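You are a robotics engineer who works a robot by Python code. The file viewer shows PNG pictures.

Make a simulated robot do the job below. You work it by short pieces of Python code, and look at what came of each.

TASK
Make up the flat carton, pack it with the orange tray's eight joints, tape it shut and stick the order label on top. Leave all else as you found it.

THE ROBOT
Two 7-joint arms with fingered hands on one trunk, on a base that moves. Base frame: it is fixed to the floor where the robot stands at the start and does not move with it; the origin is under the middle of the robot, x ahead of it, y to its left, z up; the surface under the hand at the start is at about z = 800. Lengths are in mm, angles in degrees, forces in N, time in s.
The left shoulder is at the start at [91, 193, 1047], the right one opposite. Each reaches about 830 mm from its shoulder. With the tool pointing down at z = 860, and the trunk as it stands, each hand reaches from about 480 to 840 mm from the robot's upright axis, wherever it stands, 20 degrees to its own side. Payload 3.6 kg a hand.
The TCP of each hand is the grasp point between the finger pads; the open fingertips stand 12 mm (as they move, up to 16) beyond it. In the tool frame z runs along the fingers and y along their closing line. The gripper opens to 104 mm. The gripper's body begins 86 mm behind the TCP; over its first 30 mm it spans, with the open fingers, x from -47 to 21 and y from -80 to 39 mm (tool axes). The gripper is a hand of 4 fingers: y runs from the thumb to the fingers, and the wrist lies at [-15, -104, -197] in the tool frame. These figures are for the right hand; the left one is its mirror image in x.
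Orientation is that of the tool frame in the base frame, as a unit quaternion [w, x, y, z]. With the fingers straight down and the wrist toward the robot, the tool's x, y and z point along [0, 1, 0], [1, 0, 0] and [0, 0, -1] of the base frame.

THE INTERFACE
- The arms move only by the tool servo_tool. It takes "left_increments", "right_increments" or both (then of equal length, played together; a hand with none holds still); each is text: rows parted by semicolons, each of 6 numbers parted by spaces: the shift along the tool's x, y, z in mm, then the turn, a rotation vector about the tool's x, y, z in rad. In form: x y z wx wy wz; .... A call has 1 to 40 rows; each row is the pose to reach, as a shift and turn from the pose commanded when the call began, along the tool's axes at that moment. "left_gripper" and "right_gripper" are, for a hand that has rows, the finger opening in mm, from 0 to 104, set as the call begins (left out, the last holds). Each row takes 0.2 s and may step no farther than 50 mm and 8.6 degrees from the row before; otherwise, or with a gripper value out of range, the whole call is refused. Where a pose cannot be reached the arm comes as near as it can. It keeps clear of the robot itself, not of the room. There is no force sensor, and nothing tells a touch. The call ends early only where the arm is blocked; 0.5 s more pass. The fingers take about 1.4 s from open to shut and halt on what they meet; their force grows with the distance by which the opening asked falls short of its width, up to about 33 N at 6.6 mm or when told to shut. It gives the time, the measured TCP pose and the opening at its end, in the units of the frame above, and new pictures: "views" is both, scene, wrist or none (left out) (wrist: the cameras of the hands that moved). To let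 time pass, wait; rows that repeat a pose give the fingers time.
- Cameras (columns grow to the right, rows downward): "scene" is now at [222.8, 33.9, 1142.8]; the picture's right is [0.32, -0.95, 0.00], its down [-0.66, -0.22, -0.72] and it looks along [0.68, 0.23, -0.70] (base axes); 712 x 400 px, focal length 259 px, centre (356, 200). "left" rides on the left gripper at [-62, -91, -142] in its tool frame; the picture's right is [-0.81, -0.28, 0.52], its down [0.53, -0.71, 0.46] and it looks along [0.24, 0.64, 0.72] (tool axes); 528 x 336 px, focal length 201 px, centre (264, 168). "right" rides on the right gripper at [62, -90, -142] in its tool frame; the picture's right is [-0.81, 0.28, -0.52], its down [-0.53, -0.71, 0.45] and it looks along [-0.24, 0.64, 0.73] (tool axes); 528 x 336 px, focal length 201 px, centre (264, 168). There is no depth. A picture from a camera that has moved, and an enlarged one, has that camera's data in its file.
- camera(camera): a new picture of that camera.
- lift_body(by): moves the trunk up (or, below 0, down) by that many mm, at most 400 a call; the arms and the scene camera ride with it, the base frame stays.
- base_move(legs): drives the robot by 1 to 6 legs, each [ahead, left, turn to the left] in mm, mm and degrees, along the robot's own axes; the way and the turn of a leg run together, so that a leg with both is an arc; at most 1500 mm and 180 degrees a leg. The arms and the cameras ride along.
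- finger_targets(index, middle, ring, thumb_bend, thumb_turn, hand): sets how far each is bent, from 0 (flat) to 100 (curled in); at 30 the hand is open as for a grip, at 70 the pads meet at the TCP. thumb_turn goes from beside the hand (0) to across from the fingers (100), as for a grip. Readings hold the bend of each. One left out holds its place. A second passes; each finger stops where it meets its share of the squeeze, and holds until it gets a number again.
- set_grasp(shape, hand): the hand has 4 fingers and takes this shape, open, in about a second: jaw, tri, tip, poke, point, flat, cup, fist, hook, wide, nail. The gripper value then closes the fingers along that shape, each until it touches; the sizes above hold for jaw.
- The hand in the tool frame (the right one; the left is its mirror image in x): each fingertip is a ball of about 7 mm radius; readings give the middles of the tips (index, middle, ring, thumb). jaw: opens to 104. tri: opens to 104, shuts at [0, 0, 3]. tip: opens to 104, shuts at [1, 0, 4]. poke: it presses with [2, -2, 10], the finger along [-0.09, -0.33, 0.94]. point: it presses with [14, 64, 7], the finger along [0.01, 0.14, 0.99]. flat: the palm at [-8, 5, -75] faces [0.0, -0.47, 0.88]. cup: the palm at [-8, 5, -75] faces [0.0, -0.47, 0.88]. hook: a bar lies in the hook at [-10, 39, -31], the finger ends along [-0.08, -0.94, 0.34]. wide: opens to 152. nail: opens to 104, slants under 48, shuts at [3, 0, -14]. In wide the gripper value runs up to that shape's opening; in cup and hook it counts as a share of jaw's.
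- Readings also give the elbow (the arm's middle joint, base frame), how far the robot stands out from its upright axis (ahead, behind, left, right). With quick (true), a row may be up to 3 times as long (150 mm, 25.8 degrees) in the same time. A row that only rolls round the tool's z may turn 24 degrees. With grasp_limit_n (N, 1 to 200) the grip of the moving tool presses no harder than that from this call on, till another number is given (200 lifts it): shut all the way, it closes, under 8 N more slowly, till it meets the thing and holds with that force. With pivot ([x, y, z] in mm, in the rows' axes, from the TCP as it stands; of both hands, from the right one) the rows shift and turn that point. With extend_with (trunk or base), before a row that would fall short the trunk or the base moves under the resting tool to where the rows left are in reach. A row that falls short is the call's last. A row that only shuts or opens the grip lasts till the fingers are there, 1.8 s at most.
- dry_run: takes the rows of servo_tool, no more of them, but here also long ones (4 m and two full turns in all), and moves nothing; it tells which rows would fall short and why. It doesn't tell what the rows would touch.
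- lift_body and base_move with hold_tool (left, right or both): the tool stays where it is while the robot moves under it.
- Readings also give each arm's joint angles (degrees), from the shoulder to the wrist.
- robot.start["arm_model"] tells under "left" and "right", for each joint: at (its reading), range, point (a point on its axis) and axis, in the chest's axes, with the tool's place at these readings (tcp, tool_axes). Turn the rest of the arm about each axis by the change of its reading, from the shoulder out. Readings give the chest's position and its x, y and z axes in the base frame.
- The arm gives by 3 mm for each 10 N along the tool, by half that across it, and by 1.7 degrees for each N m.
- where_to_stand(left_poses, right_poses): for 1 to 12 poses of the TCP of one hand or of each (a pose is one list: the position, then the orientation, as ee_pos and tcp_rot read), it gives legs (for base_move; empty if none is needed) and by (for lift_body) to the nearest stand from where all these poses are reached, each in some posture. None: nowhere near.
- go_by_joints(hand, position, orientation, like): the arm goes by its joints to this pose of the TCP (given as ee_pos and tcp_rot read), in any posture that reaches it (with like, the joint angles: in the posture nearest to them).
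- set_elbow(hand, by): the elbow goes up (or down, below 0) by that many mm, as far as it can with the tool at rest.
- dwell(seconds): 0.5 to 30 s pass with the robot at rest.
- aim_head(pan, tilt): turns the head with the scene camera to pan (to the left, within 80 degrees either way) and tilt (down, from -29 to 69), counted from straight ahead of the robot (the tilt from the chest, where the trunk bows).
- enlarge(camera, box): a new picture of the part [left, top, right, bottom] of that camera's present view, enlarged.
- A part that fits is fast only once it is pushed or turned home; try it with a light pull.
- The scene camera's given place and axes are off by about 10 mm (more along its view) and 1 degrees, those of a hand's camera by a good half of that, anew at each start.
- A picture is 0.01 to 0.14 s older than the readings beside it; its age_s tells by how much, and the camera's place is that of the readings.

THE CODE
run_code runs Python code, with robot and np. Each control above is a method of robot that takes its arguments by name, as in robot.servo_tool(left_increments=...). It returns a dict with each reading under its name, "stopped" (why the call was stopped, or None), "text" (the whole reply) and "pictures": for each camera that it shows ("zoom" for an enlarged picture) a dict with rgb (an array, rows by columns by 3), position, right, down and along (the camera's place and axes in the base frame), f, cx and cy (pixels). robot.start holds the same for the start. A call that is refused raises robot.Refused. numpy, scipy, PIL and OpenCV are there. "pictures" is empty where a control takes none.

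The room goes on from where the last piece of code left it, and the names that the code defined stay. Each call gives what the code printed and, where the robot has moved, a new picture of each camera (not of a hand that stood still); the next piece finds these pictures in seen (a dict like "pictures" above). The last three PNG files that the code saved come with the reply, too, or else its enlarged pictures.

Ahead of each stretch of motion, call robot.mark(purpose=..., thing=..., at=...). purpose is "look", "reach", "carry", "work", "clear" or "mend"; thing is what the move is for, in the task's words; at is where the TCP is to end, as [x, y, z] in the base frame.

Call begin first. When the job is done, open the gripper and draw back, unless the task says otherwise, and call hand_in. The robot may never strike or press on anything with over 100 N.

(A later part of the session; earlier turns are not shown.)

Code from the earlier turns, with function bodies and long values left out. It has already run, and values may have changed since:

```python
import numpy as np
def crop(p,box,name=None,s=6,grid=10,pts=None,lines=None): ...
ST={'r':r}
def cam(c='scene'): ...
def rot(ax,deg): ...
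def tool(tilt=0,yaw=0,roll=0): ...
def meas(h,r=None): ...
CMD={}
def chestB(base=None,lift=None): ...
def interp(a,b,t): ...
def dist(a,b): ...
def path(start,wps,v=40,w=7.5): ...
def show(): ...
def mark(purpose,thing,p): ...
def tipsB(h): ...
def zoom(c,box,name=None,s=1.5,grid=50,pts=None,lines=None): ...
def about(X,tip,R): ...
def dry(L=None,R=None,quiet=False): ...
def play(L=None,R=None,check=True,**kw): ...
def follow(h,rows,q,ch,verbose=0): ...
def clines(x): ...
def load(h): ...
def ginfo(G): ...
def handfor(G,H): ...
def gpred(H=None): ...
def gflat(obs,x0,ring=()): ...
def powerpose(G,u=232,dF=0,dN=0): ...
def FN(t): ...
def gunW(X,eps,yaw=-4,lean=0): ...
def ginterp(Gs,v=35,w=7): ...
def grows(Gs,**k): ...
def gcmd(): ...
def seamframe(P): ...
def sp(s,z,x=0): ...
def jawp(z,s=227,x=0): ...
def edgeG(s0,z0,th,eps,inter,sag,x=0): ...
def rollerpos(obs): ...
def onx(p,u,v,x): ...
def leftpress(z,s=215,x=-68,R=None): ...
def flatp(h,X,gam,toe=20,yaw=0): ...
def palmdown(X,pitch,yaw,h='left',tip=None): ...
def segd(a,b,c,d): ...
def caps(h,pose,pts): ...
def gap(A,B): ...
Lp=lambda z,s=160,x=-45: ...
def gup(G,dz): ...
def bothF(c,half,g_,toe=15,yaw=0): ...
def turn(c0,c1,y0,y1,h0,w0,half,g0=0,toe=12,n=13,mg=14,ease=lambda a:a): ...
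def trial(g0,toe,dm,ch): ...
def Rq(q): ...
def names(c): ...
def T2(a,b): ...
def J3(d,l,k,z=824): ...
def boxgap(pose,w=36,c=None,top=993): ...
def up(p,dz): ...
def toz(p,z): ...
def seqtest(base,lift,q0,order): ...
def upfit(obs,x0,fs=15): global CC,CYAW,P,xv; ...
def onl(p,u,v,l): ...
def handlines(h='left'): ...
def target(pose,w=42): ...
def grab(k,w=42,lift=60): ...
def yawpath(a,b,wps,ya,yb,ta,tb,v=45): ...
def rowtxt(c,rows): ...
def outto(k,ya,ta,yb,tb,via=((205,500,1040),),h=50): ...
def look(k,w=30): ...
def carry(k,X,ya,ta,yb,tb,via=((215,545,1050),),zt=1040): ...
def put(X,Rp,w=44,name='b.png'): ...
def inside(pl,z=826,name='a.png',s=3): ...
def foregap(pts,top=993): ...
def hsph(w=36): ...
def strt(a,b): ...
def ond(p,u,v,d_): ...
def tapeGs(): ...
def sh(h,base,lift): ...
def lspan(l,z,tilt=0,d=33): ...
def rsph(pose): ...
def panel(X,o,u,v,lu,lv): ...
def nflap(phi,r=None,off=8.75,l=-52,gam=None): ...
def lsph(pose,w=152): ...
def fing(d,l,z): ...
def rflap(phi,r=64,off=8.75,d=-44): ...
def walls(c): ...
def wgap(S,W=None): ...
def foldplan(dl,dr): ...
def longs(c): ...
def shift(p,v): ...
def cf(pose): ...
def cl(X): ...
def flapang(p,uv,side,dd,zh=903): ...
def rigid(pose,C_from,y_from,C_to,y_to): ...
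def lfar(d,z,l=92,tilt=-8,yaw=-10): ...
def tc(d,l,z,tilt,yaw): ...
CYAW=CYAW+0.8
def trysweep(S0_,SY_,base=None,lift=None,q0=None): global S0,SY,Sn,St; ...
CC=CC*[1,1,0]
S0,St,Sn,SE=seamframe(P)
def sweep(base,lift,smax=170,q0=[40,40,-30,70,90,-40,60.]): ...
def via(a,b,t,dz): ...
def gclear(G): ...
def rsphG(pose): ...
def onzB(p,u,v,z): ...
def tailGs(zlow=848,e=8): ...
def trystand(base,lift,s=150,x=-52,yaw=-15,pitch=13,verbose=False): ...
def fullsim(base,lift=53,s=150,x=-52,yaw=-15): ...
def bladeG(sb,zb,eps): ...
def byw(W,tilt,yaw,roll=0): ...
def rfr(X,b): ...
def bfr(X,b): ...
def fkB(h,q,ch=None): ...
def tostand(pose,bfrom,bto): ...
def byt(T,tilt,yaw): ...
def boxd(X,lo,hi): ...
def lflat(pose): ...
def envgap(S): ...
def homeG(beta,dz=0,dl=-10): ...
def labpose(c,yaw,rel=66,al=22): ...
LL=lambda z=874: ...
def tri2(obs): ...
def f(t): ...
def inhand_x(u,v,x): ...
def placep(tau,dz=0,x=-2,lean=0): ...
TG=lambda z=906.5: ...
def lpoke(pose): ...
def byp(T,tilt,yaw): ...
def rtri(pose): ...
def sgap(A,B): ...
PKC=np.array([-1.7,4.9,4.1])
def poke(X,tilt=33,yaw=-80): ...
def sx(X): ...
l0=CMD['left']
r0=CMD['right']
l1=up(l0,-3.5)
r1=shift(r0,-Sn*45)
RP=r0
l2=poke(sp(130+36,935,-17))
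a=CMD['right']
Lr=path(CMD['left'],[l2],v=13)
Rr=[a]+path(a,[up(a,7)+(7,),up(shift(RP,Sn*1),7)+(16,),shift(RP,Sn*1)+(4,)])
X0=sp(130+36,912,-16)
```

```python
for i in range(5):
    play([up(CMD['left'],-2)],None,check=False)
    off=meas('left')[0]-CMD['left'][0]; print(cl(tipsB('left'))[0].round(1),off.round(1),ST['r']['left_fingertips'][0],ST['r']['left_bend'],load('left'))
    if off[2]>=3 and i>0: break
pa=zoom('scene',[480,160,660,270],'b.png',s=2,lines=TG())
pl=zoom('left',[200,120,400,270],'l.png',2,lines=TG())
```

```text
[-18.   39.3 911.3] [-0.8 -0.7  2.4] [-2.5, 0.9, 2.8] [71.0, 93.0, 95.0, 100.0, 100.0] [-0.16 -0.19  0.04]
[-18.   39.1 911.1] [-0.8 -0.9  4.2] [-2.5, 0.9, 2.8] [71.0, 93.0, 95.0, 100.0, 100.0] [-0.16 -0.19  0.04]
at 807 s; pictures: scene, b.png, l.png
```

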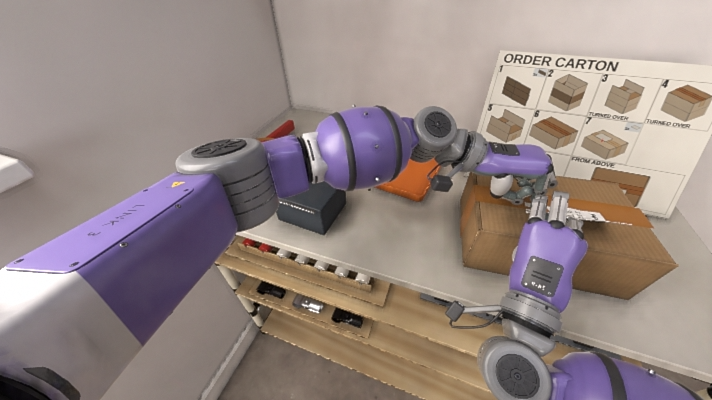

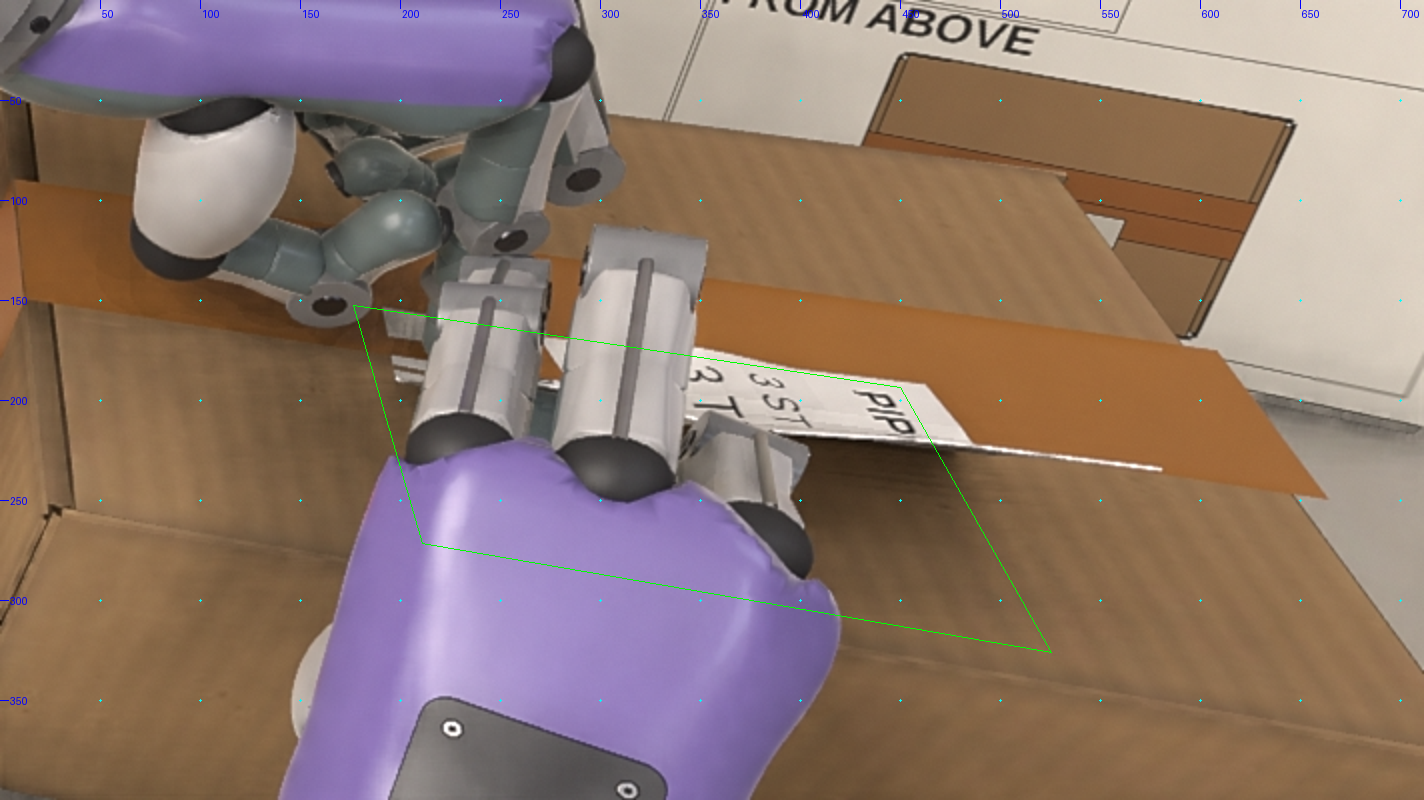

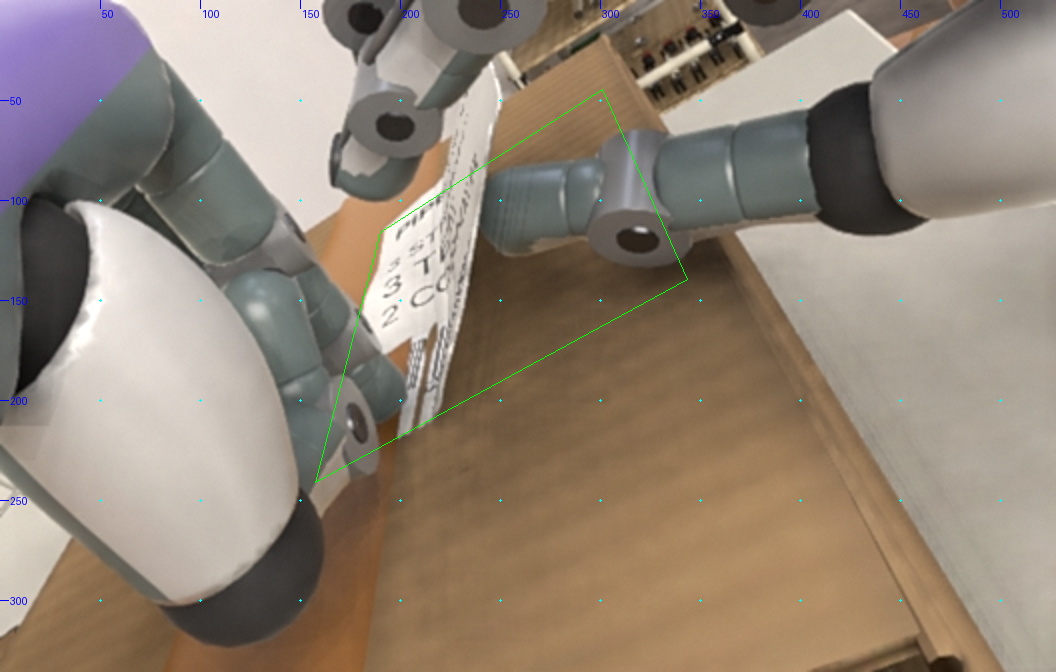

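```python
r0=CMD['right']; r1=shift(r0,-Sn*24)
mark('clear','order label',r1[0])
play(None,path(r0,[r1],v=6)); show()
print(cl(tipsB('left'))[0].round(1),cl(tipsB('right'))[3].round(1),load('right'))
pa=zoom('scene',[480,160,660,270],'a.png',s=2,lines=TG())
pl=zoom('left',[200,100,420,260],'l.png',2,lines=TG())
```

```text
left [147.56 357.1  912.9 ] off [-0.97 -0.99  4.13] 0.2 deg w 0.0 q [110.  12. -83.  69. 132. -35. -61.] elb [ -76.  753. 1032.]
right [ 74.22 352.69 935.6 ] off [-0.25 -0.7  -0.62] 0.3 deg w 17.3 q [ 66.  47. -80. 127. -79. -98.  80.] elb [-181.  107.  902.]
base [-434.55  480.19    6.19] lift 52.0 t 808.1
[-18.2  39.1 911. ] [-88.1  41.5 927.2] [0.05 0.11 0.15]
at 808 s; pictures: scene, right, a.png, l.png
```

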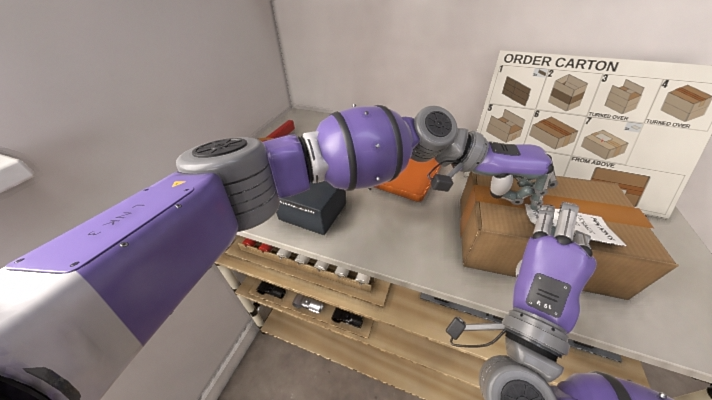

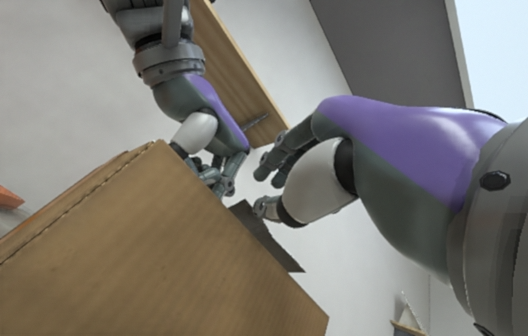

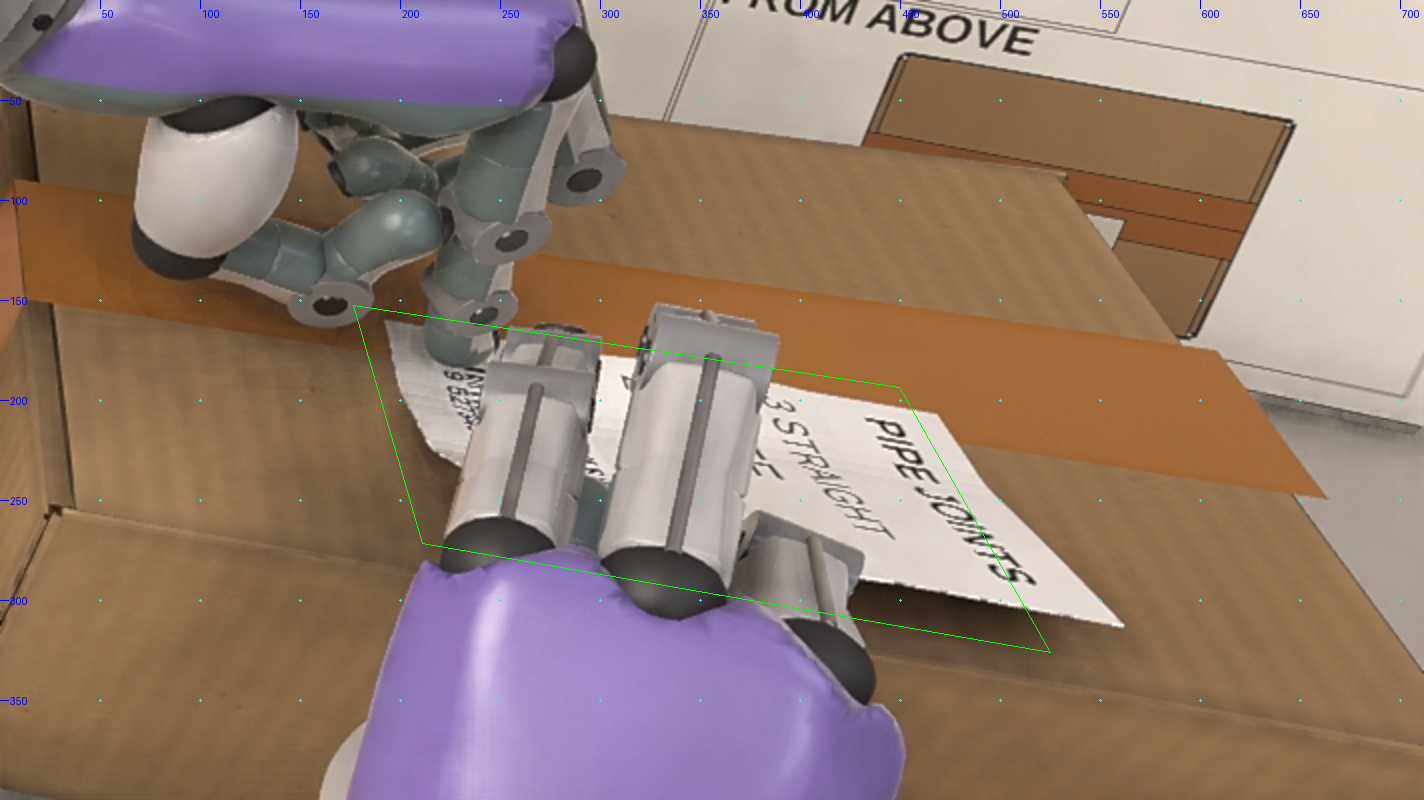

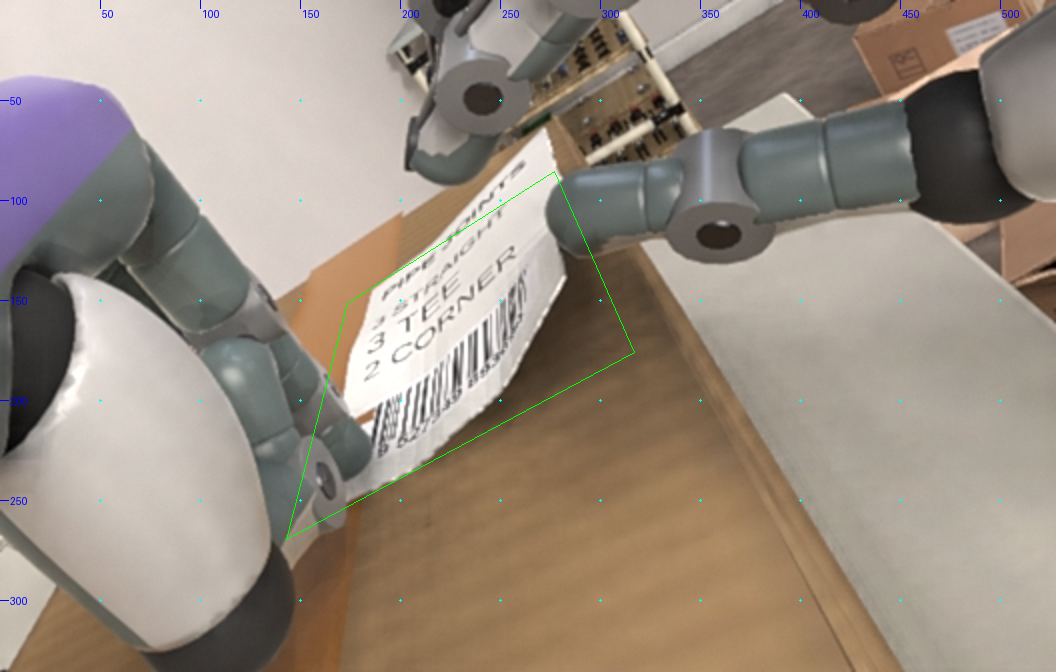

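```python
for z in (904,906.5):
    print(z,[(nm,sx(onzB(pa,u,v,z))[:2].tolist()) for nm,u,v in [('FL',193,160.5),('FR',469,206.5),('tapeNear L',150,170),('tapeNear R',560,229.5),('tapeFar R',500,161),('edgeL',30,255),('edgeL2',190,281),('edgeR',480,333),('edgeR2',700,372)]])
pb=zoom('scene',[575,205,665,270],'b.png',s=2,lines=TG())
pc=zoom('scene',[495,190,565,250],'c.png',s=2,lines=TG())
pr=zoom('right',[190,160,340,290],'r.png',2)
```

```text
904 [('FL', [179.7, -6.6]), ('FR', [65.0, -9.6]), ('tapeNear L', [200.7, -18.7]), ('tapeNear R', [32.1, -15.9]), ('tapeFar R', [38.8, 28.1]), ('edgeL', [260.2, -89.0]), ('edgeL2', [195.7, -87.7]), ('edgeR', [89.0, -88.3]), ('edgeR2', [15.4, -88.5])]
906.5 [('FL', [181.2, -9.7]), ('FR', [67.4, -12.6]), ('tapeNear L', [202.1, -21.7]), ('tapeNear R', [34.8, -18.9]), ('tapeFar R', [41.4, 24.8]), ('edgeL', [261.1, -91.5]), ('edgeL2', [197.1, -90.2]), ('edgeR', [91.2, -90.8]), ('edgeR2', [18.2, -91.0])]
at 808 s; pictures: b.png, c.png, r.png
```

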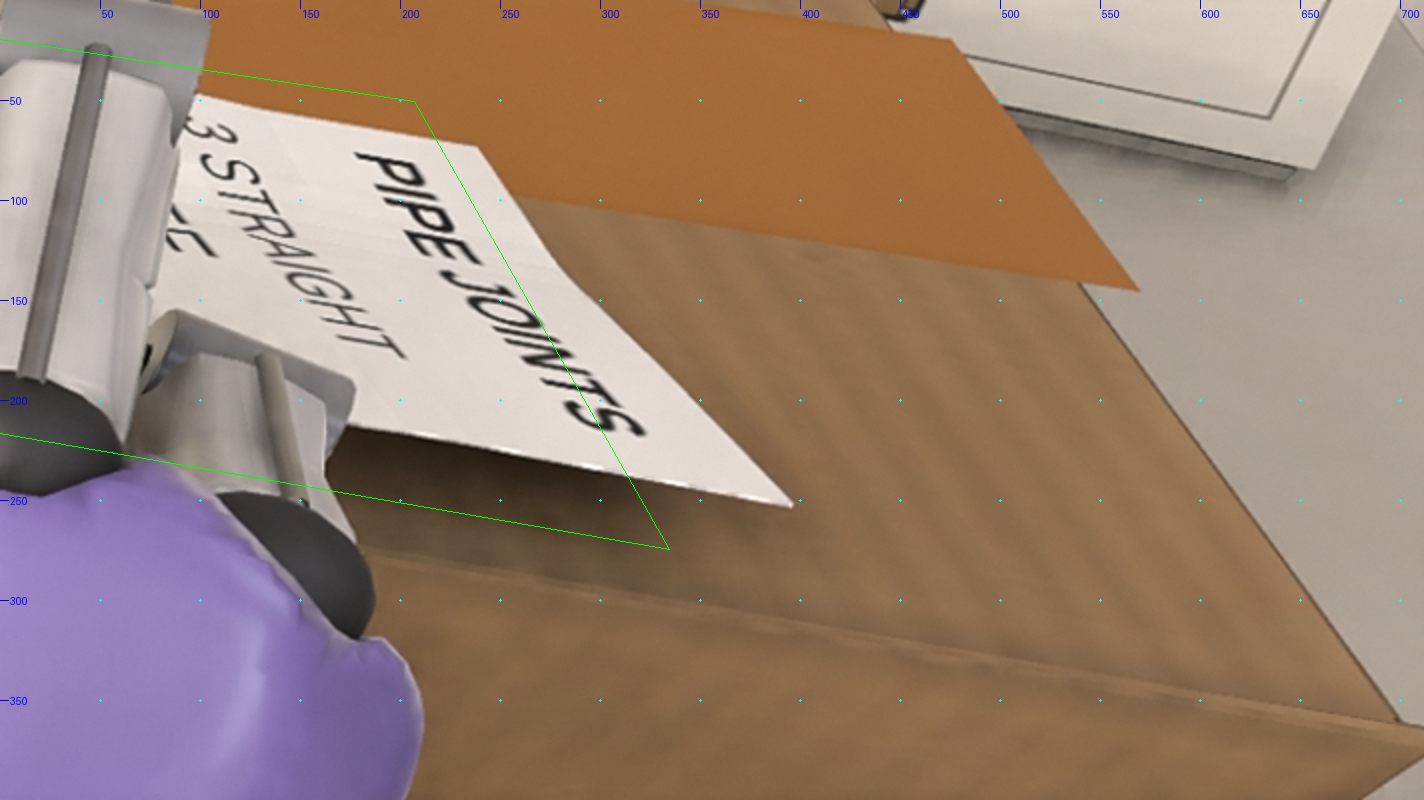

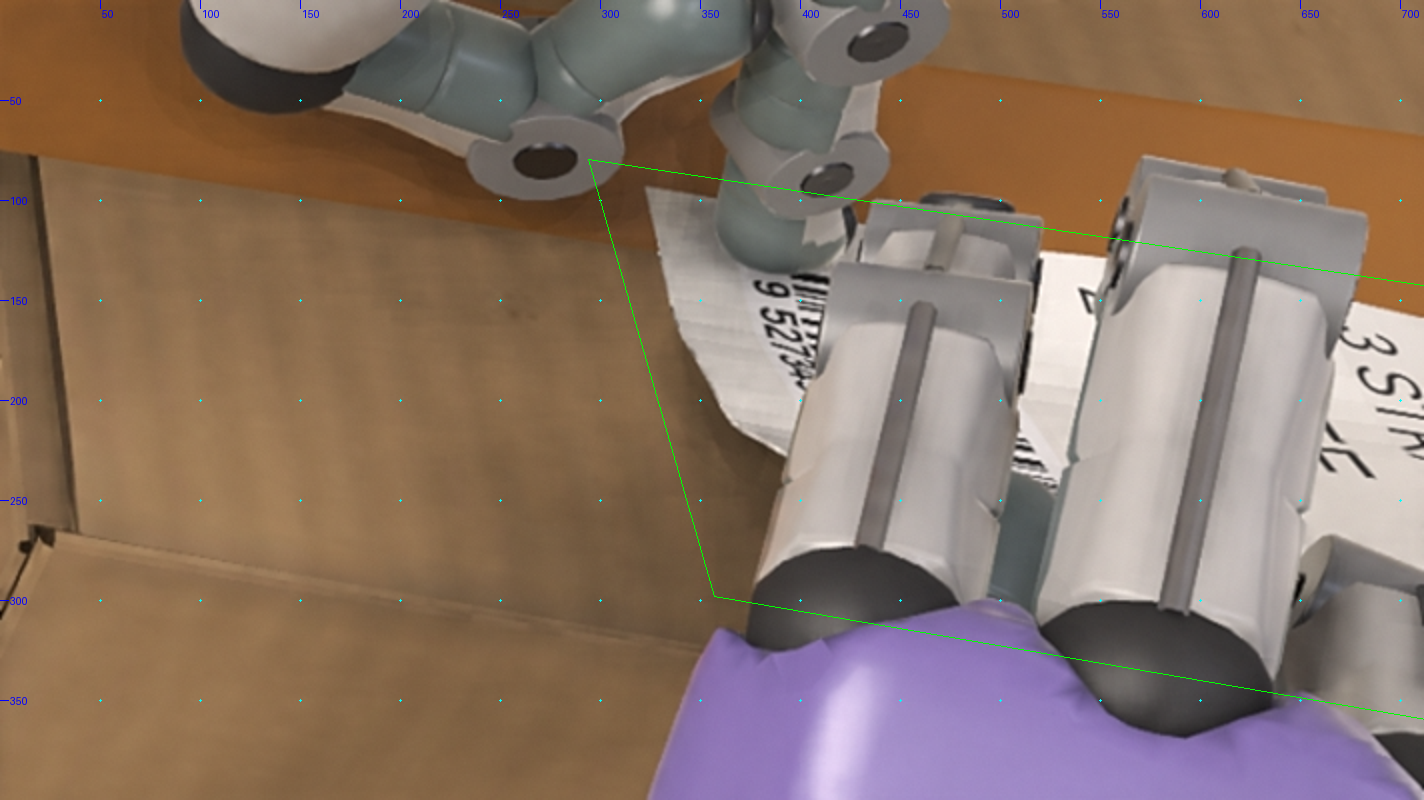

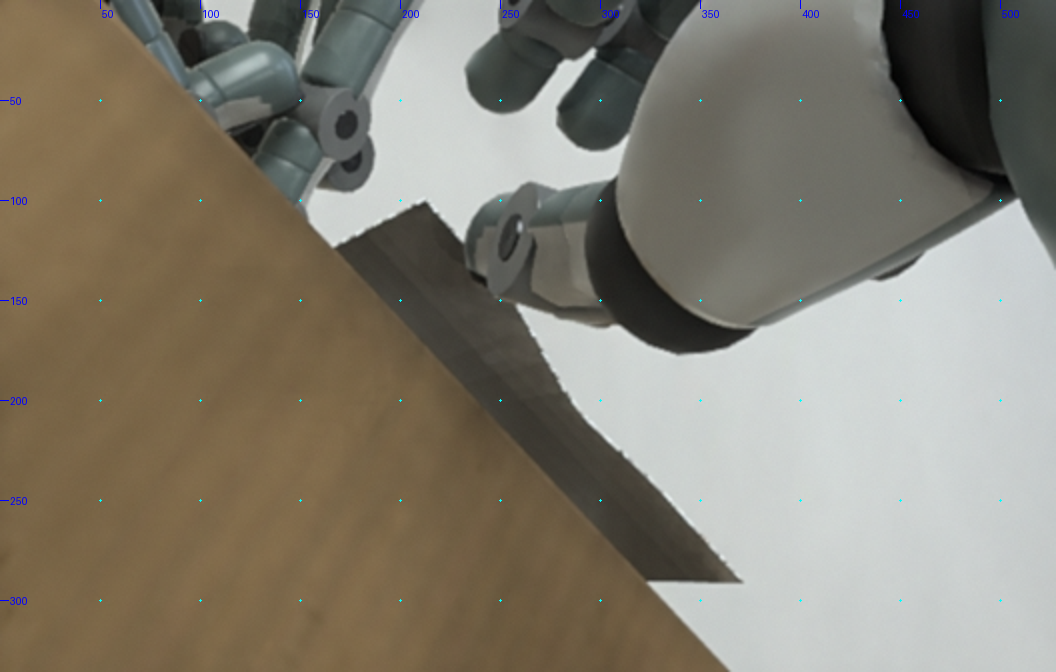

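```python
r0=CMD['right']; r1=shift(r0,-Sn*45-St*25+[0,0,5])
mark('clear','order label',r1[0])
play(None,path(r0,[shift(r0,-Sn*12)+(6,),r1],v=25))
pb=zoom('scene',[480,160,660,270],'b.png',s=2,lines=TG())
l0=CMD['left']; c=l0[0]+l0[1]@PKC
l1=about(c+Sn*6+[0,0,2],PKC,rot([0,0,1],1.5)@l0[1])
mark('work','order label',l1[0])
play([up(l0,2)]+path(up(l0,2),[l1],v=2),None); show(); print(cl(tipsB('left'))[0].round(1))
pa=zoom('scene',[480,160,660,270],'a.png',s=2,lines=TG())
pl=zoom('left',[200,100,420,260],'l.png',2,lines=TG())
```

```text
left [153.29 358.31 913.  ] off [-1.05 -0.31  2.23] 0.3 deg w 0.0 q [110.  12. -84.  69. 132. -34. -60.] elb [ -79.  756. 1032.]
right [ 31.04 325.03 942.1 ] off [-0.73  0.38  0.88] 0.2 deg w 18.2 q [ 59.  53. -80. 135. -84. -99.  79.] elb [-211.   79.  914.]
base [-434.45  480.22    6.2 ] lift 52.0 t 810.6
[-12.2  40.6 910. ]
at 811 s; pictures: scene, right, left, b.png, a.png, l.png
```

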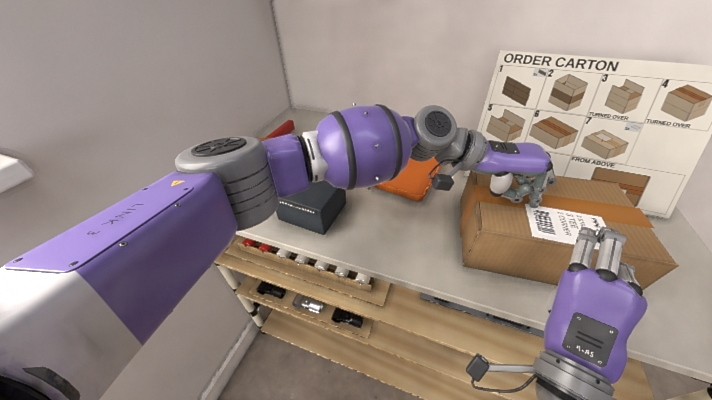

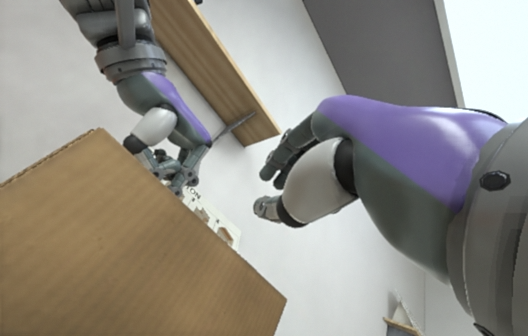

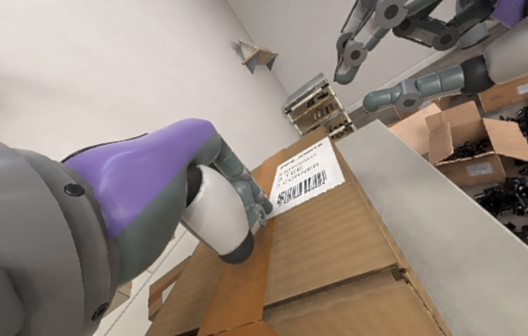

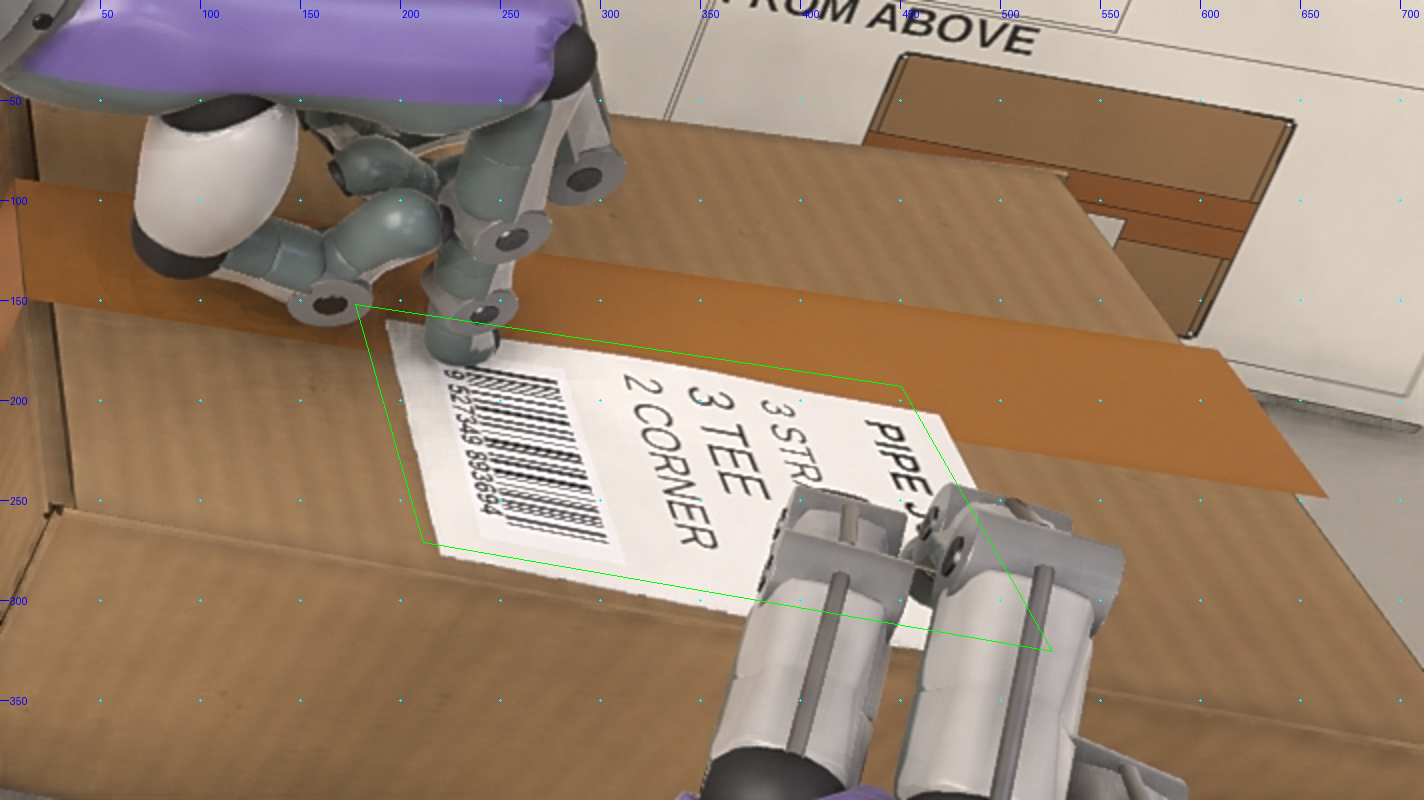

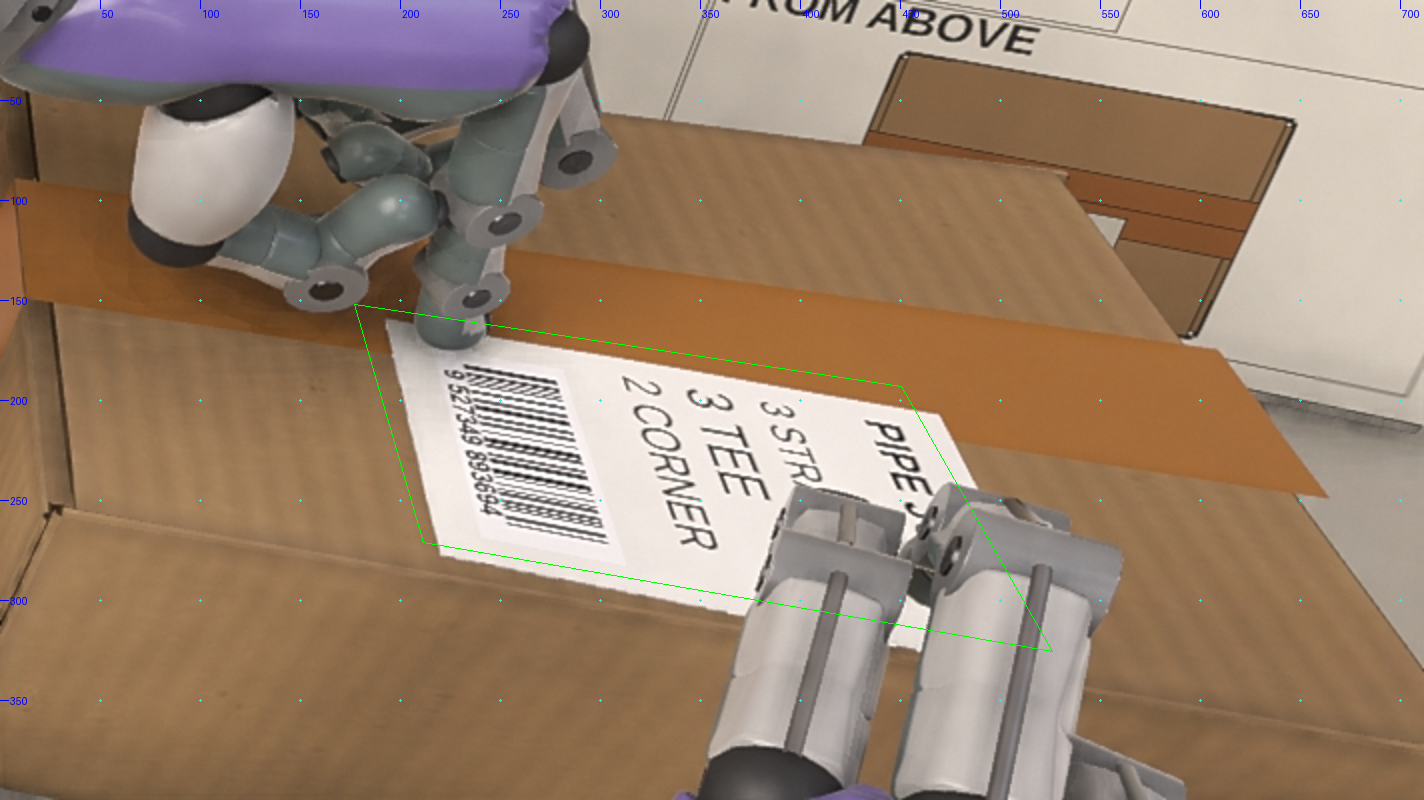

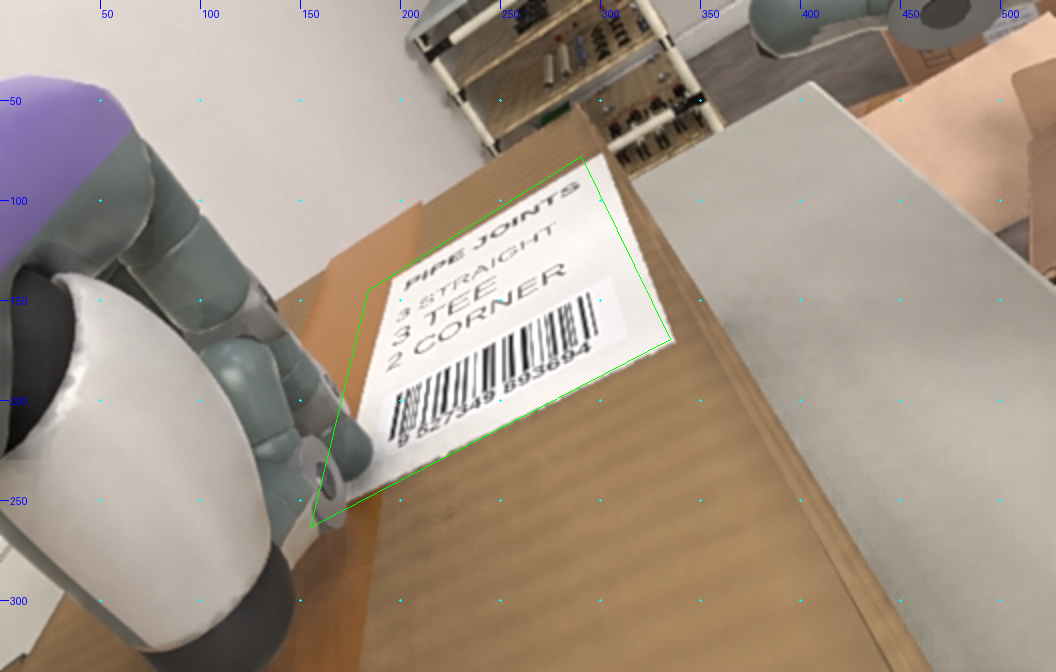

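```python
PKC=np.array([-2.5,0.9,2.8]); l0=CMD['left']
zz=908.3
def pk(s,x,z=zz): return about(sp(s,z,x),PKC,tool(33,-78.5+ (168-s)*0.0))
Ls=path(l0,[pk(166,-21)+(6,),pk(80,-23),pk(80,-41)+(10,),pk(168,-40),pk(168,-58)+(10,),pk(80,-60),pk(80,-77)+(10,),pk(171,-75)],v=15)
qL=np.array(ST['r']['left_joint angles']); qR=np.array(ST['r']['right_joint angles'])
ol=follow('left',Ls,qL,chestB(),verbose=6)
JT=np.array([[6,59,3],[-11,59,4],[-28,60,0],[0,-60,2.]])
def pushp(c,yaw,gapw=0,xc=20,z=852,roll=42):
    "hand on the right end wall of a carton centred at c"
    Rz=rot([0,0,1],yaw); R=tool(0,0,roll); T=JT@R.T
    # turn so that thumb and index stand equally far along the carton's axis
    e=np.degrees(np.arctan2(T[0,1]-T[3,1],T[0,0]-T[3,0])); R=rot([0,0,1],-e)@R; T=JT@R.T; m=(T[0]+T[3])/2
    p=np.array([xc,-131.5-7-gapw,z])-m
    return np.r_[c[:2],0]+Rz@p,Rz@R
pre=pushp(CC,CYAW,gapw=45,z=880); a=CMD['right']
print(dist(a,pre))
Rw=[(np.array([5.,235,975]),interp(a,pre,0.3)[1]),(np.array([75.,140,965]),interp(a,pre,0.7)[1]),pre]
Rr=path(a,Rw,v=35,w=8); orr=follow('right',Rr,qR,chestB(),verbose=2)
def rjaw(pose):
    p,R=pose; S=[(t,8) for t in JT]+[([6,62,-25],10),([-28,62,-25],10),([8,45,-55],12),([-28,45,-55],12),([0,-62,-35],14),([0,-50,-70],16),([-10,10,-78],30),([-10,-35,-115],32),([-15,-70,-152],33),([64,-97,-149],20),([-15,-104,-197],55)]
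    return [(p+R@np.array(v,float),r_) for v,r_ in S]
print([envgap(rjaw(p_))[:2] for p_ in [a]+Rr])
print([sgap(lpoke(l_),rjaw(r_)) for l_,r_ in zip(Ls,Rr+[Rr[-1]]*40)])
print(len(Ls),len(Rr)); dry(Ls,Rr)
print(cl(pushp(CC,CYAW)[0]+JT@pushp(CC,CYAW)[1].T).round(0))
```

```text
0 [150. 356. 910.] err 0 0 q [109.  12. -82.  70. 129. -34. -58.] elb [ -80.  754. 1027.] wr [ 126.  550. 1019.]
   6 [149. 282. 910.] err 0 0 q [107.  -0. -77.  60. 118. -35. -52.] elb [ -75.  686. 1015.] wr [ 125.  476. 1019.]
   12 [129. 310. 910.] err 0 0 q [104.   7. -75.  72. 110. -34. -44.] elb [ -82.  725. 1002.] wr [ 105.  504. 1019.]
   18 [109. 338. 910.] err 0 0 q [101.  13. -73.  82. 104. -35. -39.] elb [-93. 759. 990.] wr [  84.  532. 1019.]
   24 [105. 264. 910.] err 0 0 q [102.   2. -74.  73.  98. -33. -34.] elb [-82. 696. 993.] wr [  81.  458. 1019.]
   30 [ 92. 328. 910.] err 0 0 q [100.  13. -72.  86.  97. -35. -32.] elb [-96. 758. 981.] wr [  68.  522. 1019.]
   32 [ 91. 354. 910.] err 0 0 q [ 98.  17. -70.  89.  98. -36. -34.] elb [-104.  778.  977.] wr [  66.  548. 1019.]
(np.float64(265.06416024992035), np.float64(101.27562790244843))
   0 [ 25. 302. 950.] err 4 1 q [ 56.  60. -75. 141. -78. -97.  84.] elb [-233.   52.  934.] wr [-187.  334.  890.]
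   2 [ 12. 257. 967.] err 42 9 q [ 36.  78. -55. 141. -73. -86. 109.] elb [-282.    4. 1007.] wr [-185.  253.  895.]
   4 [ 17. 219. 973.] err 48 9 q [ 24. 117. -46. 141. -60. -76. 155.] elb [-266.   18. 1214.] wr [-174.  146.  971.]
   6 [ 40. 188. 970.] err 16 3 q [ 43. 126. -51. 141. -48. -47. 166.] elb [-319.   34. 1260.] wr [-156.  127. 1040.]
   8 [ 63. 156. 967.] err 0 0 q [ 66. 119. -58. 131. -34. -15. 157.] elb [-363.   10. 1212.] wr [-124.   88. 1068.]
   10 [101. 138. 948.] err 0 0 q [ 59. 110. -47. 113. -26.   6. 155.] elb [-324.   -1. 1182.] wr [ -61.   42. 1069.]
   12 [152. 135. 914.] err 0 0 q [ 10. 100.   4.  92. -29.  25. 161.] elb [-255.   -0. 1137.] wr [  20.   13. 1047.]
   14 [203. 132. 880.] err 0 0 q [-36. 117.  35.  60.   1.  45. 145.] elb [-155.   46. 1128.] wr [ 105.  -15. 1016.]
[(43, 71), (57, 82), (71, 92), (85, 104), (100, 117), (94, 117), (89, 119), (84, 121), (78, 124), (73, 127), (71, 130), (49, 118), (33, 106), (32, 94), (37, 75), (44, 52)]
[99, 113, 123, 133, 125, 117, 110, 103, 108, 113, 121, 138, 157, 173, 193, 208, 208, 209, 194, 180, 166, 151, 137, 123, 124, 126, 139, 151, 163, 176, 188, 201, 214]
33 15
right hand would fall short: row 2, 3, 4, 5, 6, 7, 8, 9, 10, 11, 12, 13, 14, 15, 16, 17 (row 2: joint 4 at its end (1 is at the shoulder); short by 22.0 mm and 7.0 degrees; another posture of the arm reaches the last pose; with extend_with the robot looks for a place from which the rows are in reach)
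[[  80. -138.  854.]
 [  79. -150.  842.]
 [  79. -166.  833.]
 [ -40. -138.  850.]]
at 811 s; pictures: scene
```

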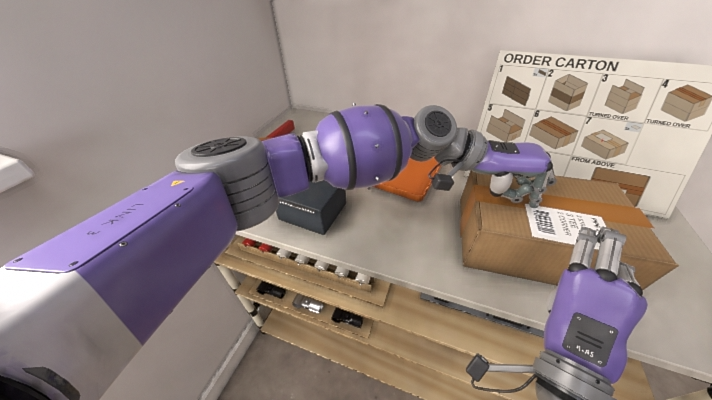

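```python
def pushp(c,yaw,gapw=0,xc=20,z=852,roll=42,tilt=0):
    Rz=rot([0,0,1],yaw); R=rot([0,1,0],-tilt)@tool(0,0,roll); T=JT@R.T
    e=np.degrees(np.arctan2(T[0,1]-T[3,1],T[0,0]-T[3,0])); R=rot([0,0,1],-e)@R; T=JT@R.T; m=(T[0]+T[3])/2
    p=np.array([xc,-131.5-7-gapw,z])-m
    return np.r_[c[:2],0]+Rz@p,Rz@R
CE=np.array([115.,574,0]); YE=-3
WR=np.array([-15,-104,-197.])
def byW(W,R): return np.array(W,float)-R@WR,R
a=CMD['right']; print((a[0]+a[1]@WR).round(0))
for roll,tilt in [(45,0),(45,18),(60,0),(60,18),(70,18),(70,25)]:
    pre=pushp(CC,CYAW,gapw=40,z=862,roll=roll,tilt=tilt)
    Rw=[byW([-160,250,880],interp(a,pre,0.08)[1]),byW([-130,110,890],interp(a,pre,0.35)[1]),byW([-30,0,930],interp(a,pre,0.75)[1]),pre]
    Rr=path(a,Rw,v=40,w=8); P1=path(pre,[pushp(CC,CYAW,roll=roll,tilt=tilt),pushp(CE,YE,roll=roll,tilt=tilt)],v=25)
    o=follow('right',Rr+P1,qR,chestB()); n=len(Rr)
    print(roll,tilt,n,'maxerr %.0f'%max(x[1] for x in o),'pre',o[n-1][0].round(0),o[n-1][3][3].round(0),'end',o[-1][0].round(0),o[-1][3][3].round(0),'q2max %.0f'%max(x[0][1] for x in o),'min|q6| %.0f'%min(abs(x[0][5]) for x in o))
    print('   ',[envgap(rjaw(p_))[0] for p_ in Rr],min(envgap(rjaw(p_))[1] for p_ in Rr+P1))
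```

```text
[-175.  362.  866.]
45 0 17 maxerr 5 pre [ 129.   66. -125.   58.   -7.   47.  148.] [-159.   42. 1095.] end [ 128.   59. -119.  117.   23.  -26.  130.] [-129.   65. 1097.] q2max 99 min|q6| 1
    [40, 37, 34, 32, 30, 29, 48, 51, 52, 54, 57, 60, 64, 55, 49, 44, 38] -8
45 18 15 maxerr 14 pre [ 130.   70. -132.   66.   23.   41.  112.] [-179.   29. 1092.] end [ 65.  58. -52. 121.  11. -35.  99.] [-196.   61.  949.] q2max 100 min|q6| 1
    [39, 36, 33, 29, 26, 29, 43, 43, 46, 50, 55, 62, 53, 46, 39] 11
60 0 17 maxerr 5 pre [ 115.   61. -118.   41.   10.   63.  143.] [-137.   61. 1058.] end [ 98.  65. -90. 113.  13. -14. 133.] [-163.   48. 1028.] q2max 102 min|q6| 2
    [39, 36, 33, 31, 29, 26, 38, 36, 35, 34, 34, 34, 36, 33, 35, 36, 38] 5
60 18 17 maxerr 14 pre [ 113.   61. -125.   44.   34.   64.  116.] [-144.   56. 1051.] end [ 90.  64. -88. 113. 134.  20.  -7.] [-172.   48. 1008.] q2max 103 min|q6| 4
    [39, 36, 32, 29, 25, 23, 30, 27, 26, 25, 26, 28, 31, 33, 34, 36, 38] 22
70 18 17 maxerr 13 pre [  98.   46. -124.   11.   47.   86.  128.] [-111.  113.  983.] end [ 76.  62. -75. 106.  91.  17.  36.] [-185.   53.  975.] q2max 107 min|q6| 1
    [39, 35, 32, 28, 25, 22, 23, 20, 17, 15, 14, 13, 14, 20, 25, 32, 38] 13
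70 25 17 maxerr 15 pre [  97.   47. -123.   12.   51.   87.  121.] [-114.  113.  979.] end [ 79.  61. -81. 104.  85.  25.  37.] [-178.   56.  978.] q2max 109 min|q6| 1
    [39, 35, 31, 28, 24, 21, 21, 18, 15, 12, 11, 12, 13, 19, 25, 32, 38] -1
at 811 s; pictures: none, as the robot has not moved
```

```python
a=CMD['right']; S=rtri(a)+[(a[0]+a[1]@np.array(v,float),9) for v in ([8,20,5],[-10,22,5],[8,38,-12],[-10,40,-12])]
gs=[sgap(lpoke(l_),S) for l_ in Ls]; print(gs)
if min(gs)>12:
    mark('work','order label',Ls[-1][0])
    play(Ls[:15],None); print(cl(tipsB('left'))[0].round(1),(meas('left')[0]-CMD['left'][0]).round(1),ST['r']['left_bend'])
    play(Ls[15:],None); print(cl(tipsB('left'))[0].round(1),(meas('left')[0]-CMD['left'][0]).round(1),ST['r']['left_bend'])
    pa=zoom('scene',[450,150,690,310],'a.png',s=2,lines=clines(xv)[:6])
    pl=cam('left'); crop(pl,(0,0,528,336),'l.png',2,50)
```

```text
[85, 79, 77, 74, 73, 73, 63, 50, 47, 42, 54, 55, 55, 57, 58, 62, 53, 44, 40, 39, 37, 37, 36, 32, 25, 18, 19, 21, 20, 22, 23, 25, 31]
[-40.8  19.9 909.3] [-0.5 -1.   1.2] [69.0, 93.0, 95.0, 100.0, 100.0]
[-74.3  35.9 910.1] [-0.4 -2.4  1.1] [68.0, 93.0, 95.0, 100.0, 100.0]
at 818 s; pictures: scene, left, a.png, l.png
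```

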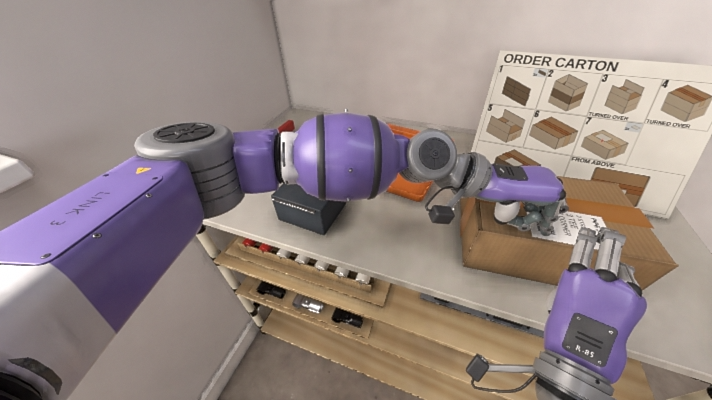

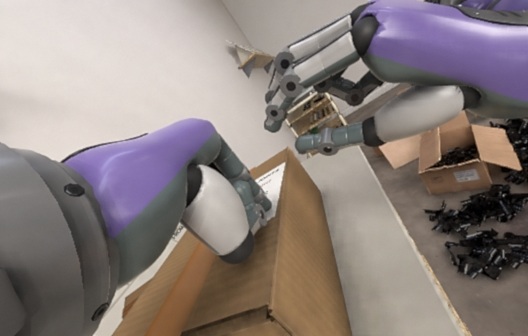

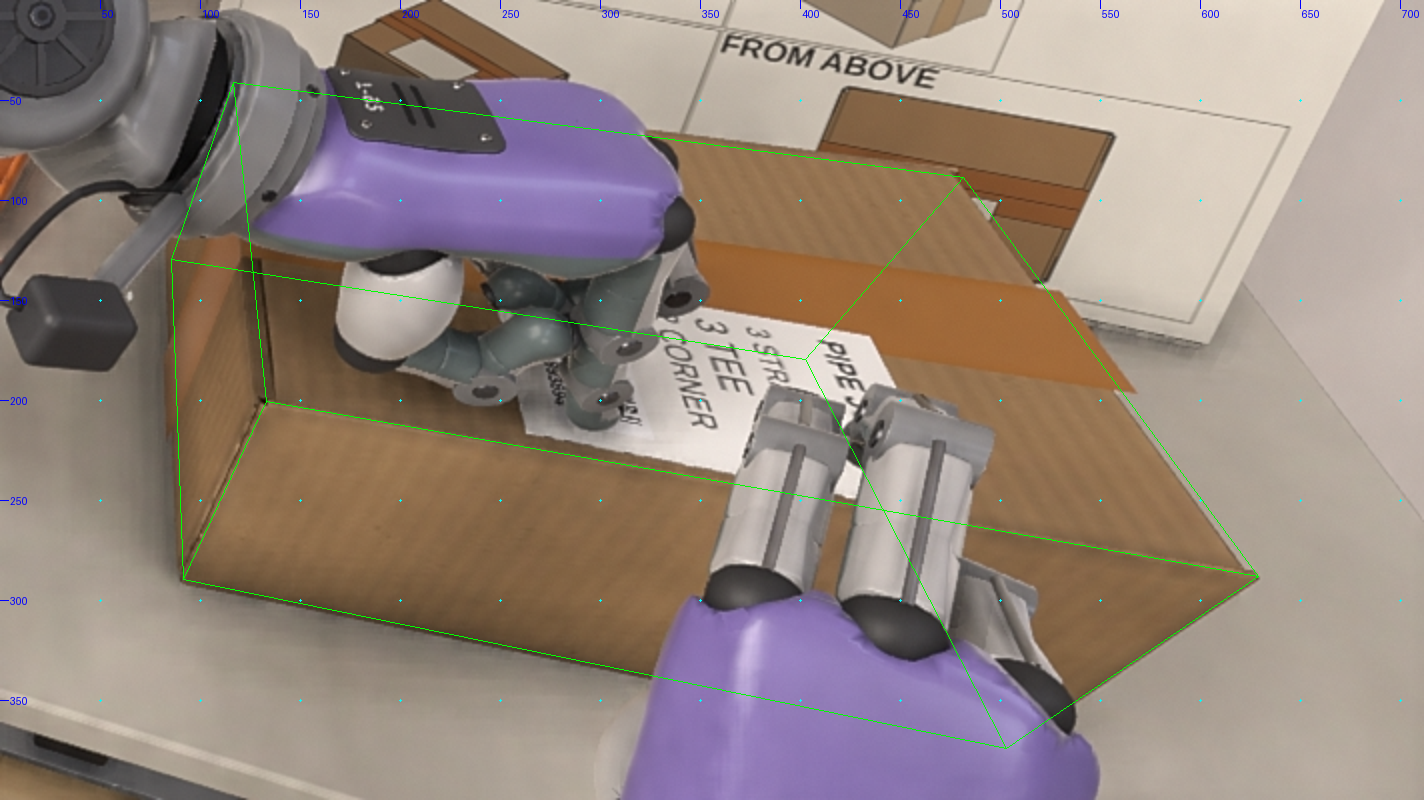

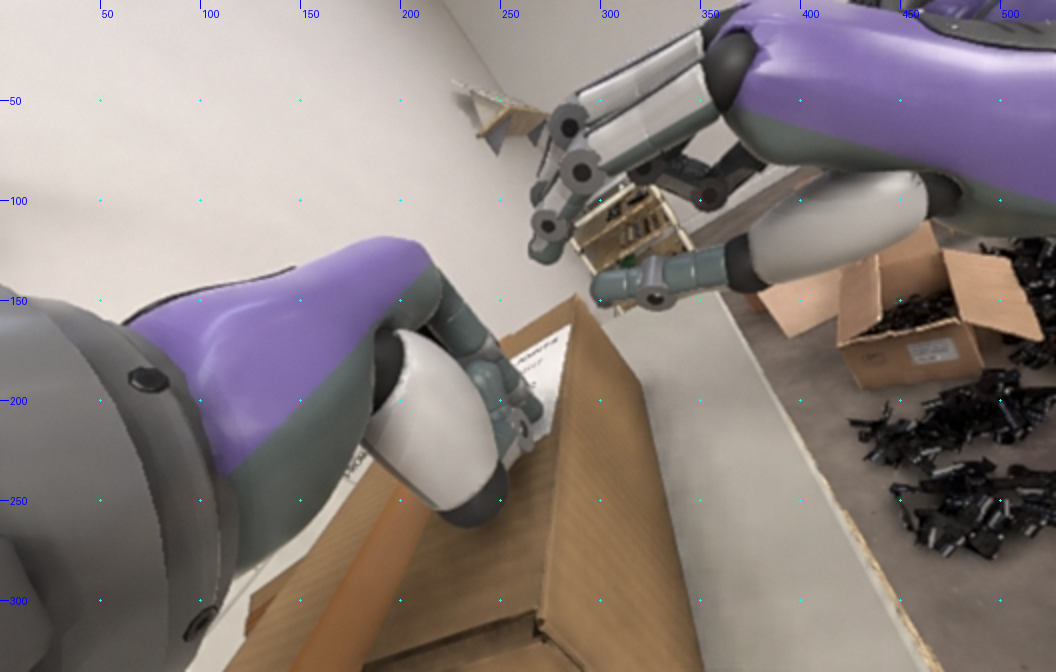

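```python
spots=[(162,-74),(124,-75),(86,-76),(86,-51),(86,-25),(124,-24),(124,-50),(162,-49),(162,-23)]
mark('work','order label',pk(162,-23)[0])
prev=None
for i,(s_,x_) in enumerate(spots):
    rows=[] if prev is None else [pk(prev[0]*0.8+s_*0.2,prev[1]*0.8+x_*0.2,918),pk(s_,x_,917)]
    rows+=[pk(s_,x_,905.3)]; prev=(s_,x_)
    if i==0: ALL=[]
    ALL.append(rows+[rows[-1]])
for grp in (ALL[:3],ALL[3:6],ALL[6:]):
    rows=sum(grp,[])[:-1]
    play(rows,None); print(cl(tipsB('left'))[0].round(1),(meas('left')[0]-CMD['left'][0]).round(1),ST['r']['left_bend'])
pa=zoom('scene',[450,150,690,310],'a.png',s=2,lines=clines(xv)[:6])
```

```text
[-76.8 -43.7 909.3] [-1.3 -0.1  4.3] [70.0, 93.0, 95.0, 100.0, 100.0]
[-25.   -5.4 909.3] [-1.5  0.2  4.3] [71.0, 93.0, 95.0, 100.0, 100.0]
[-22.6  33.3 909.6] [-0.1  0.9  4.6] [71.0, 93.0, 95.0, 100.0, 100.0]
at 825 s; pictures: scene, left, a.png
```

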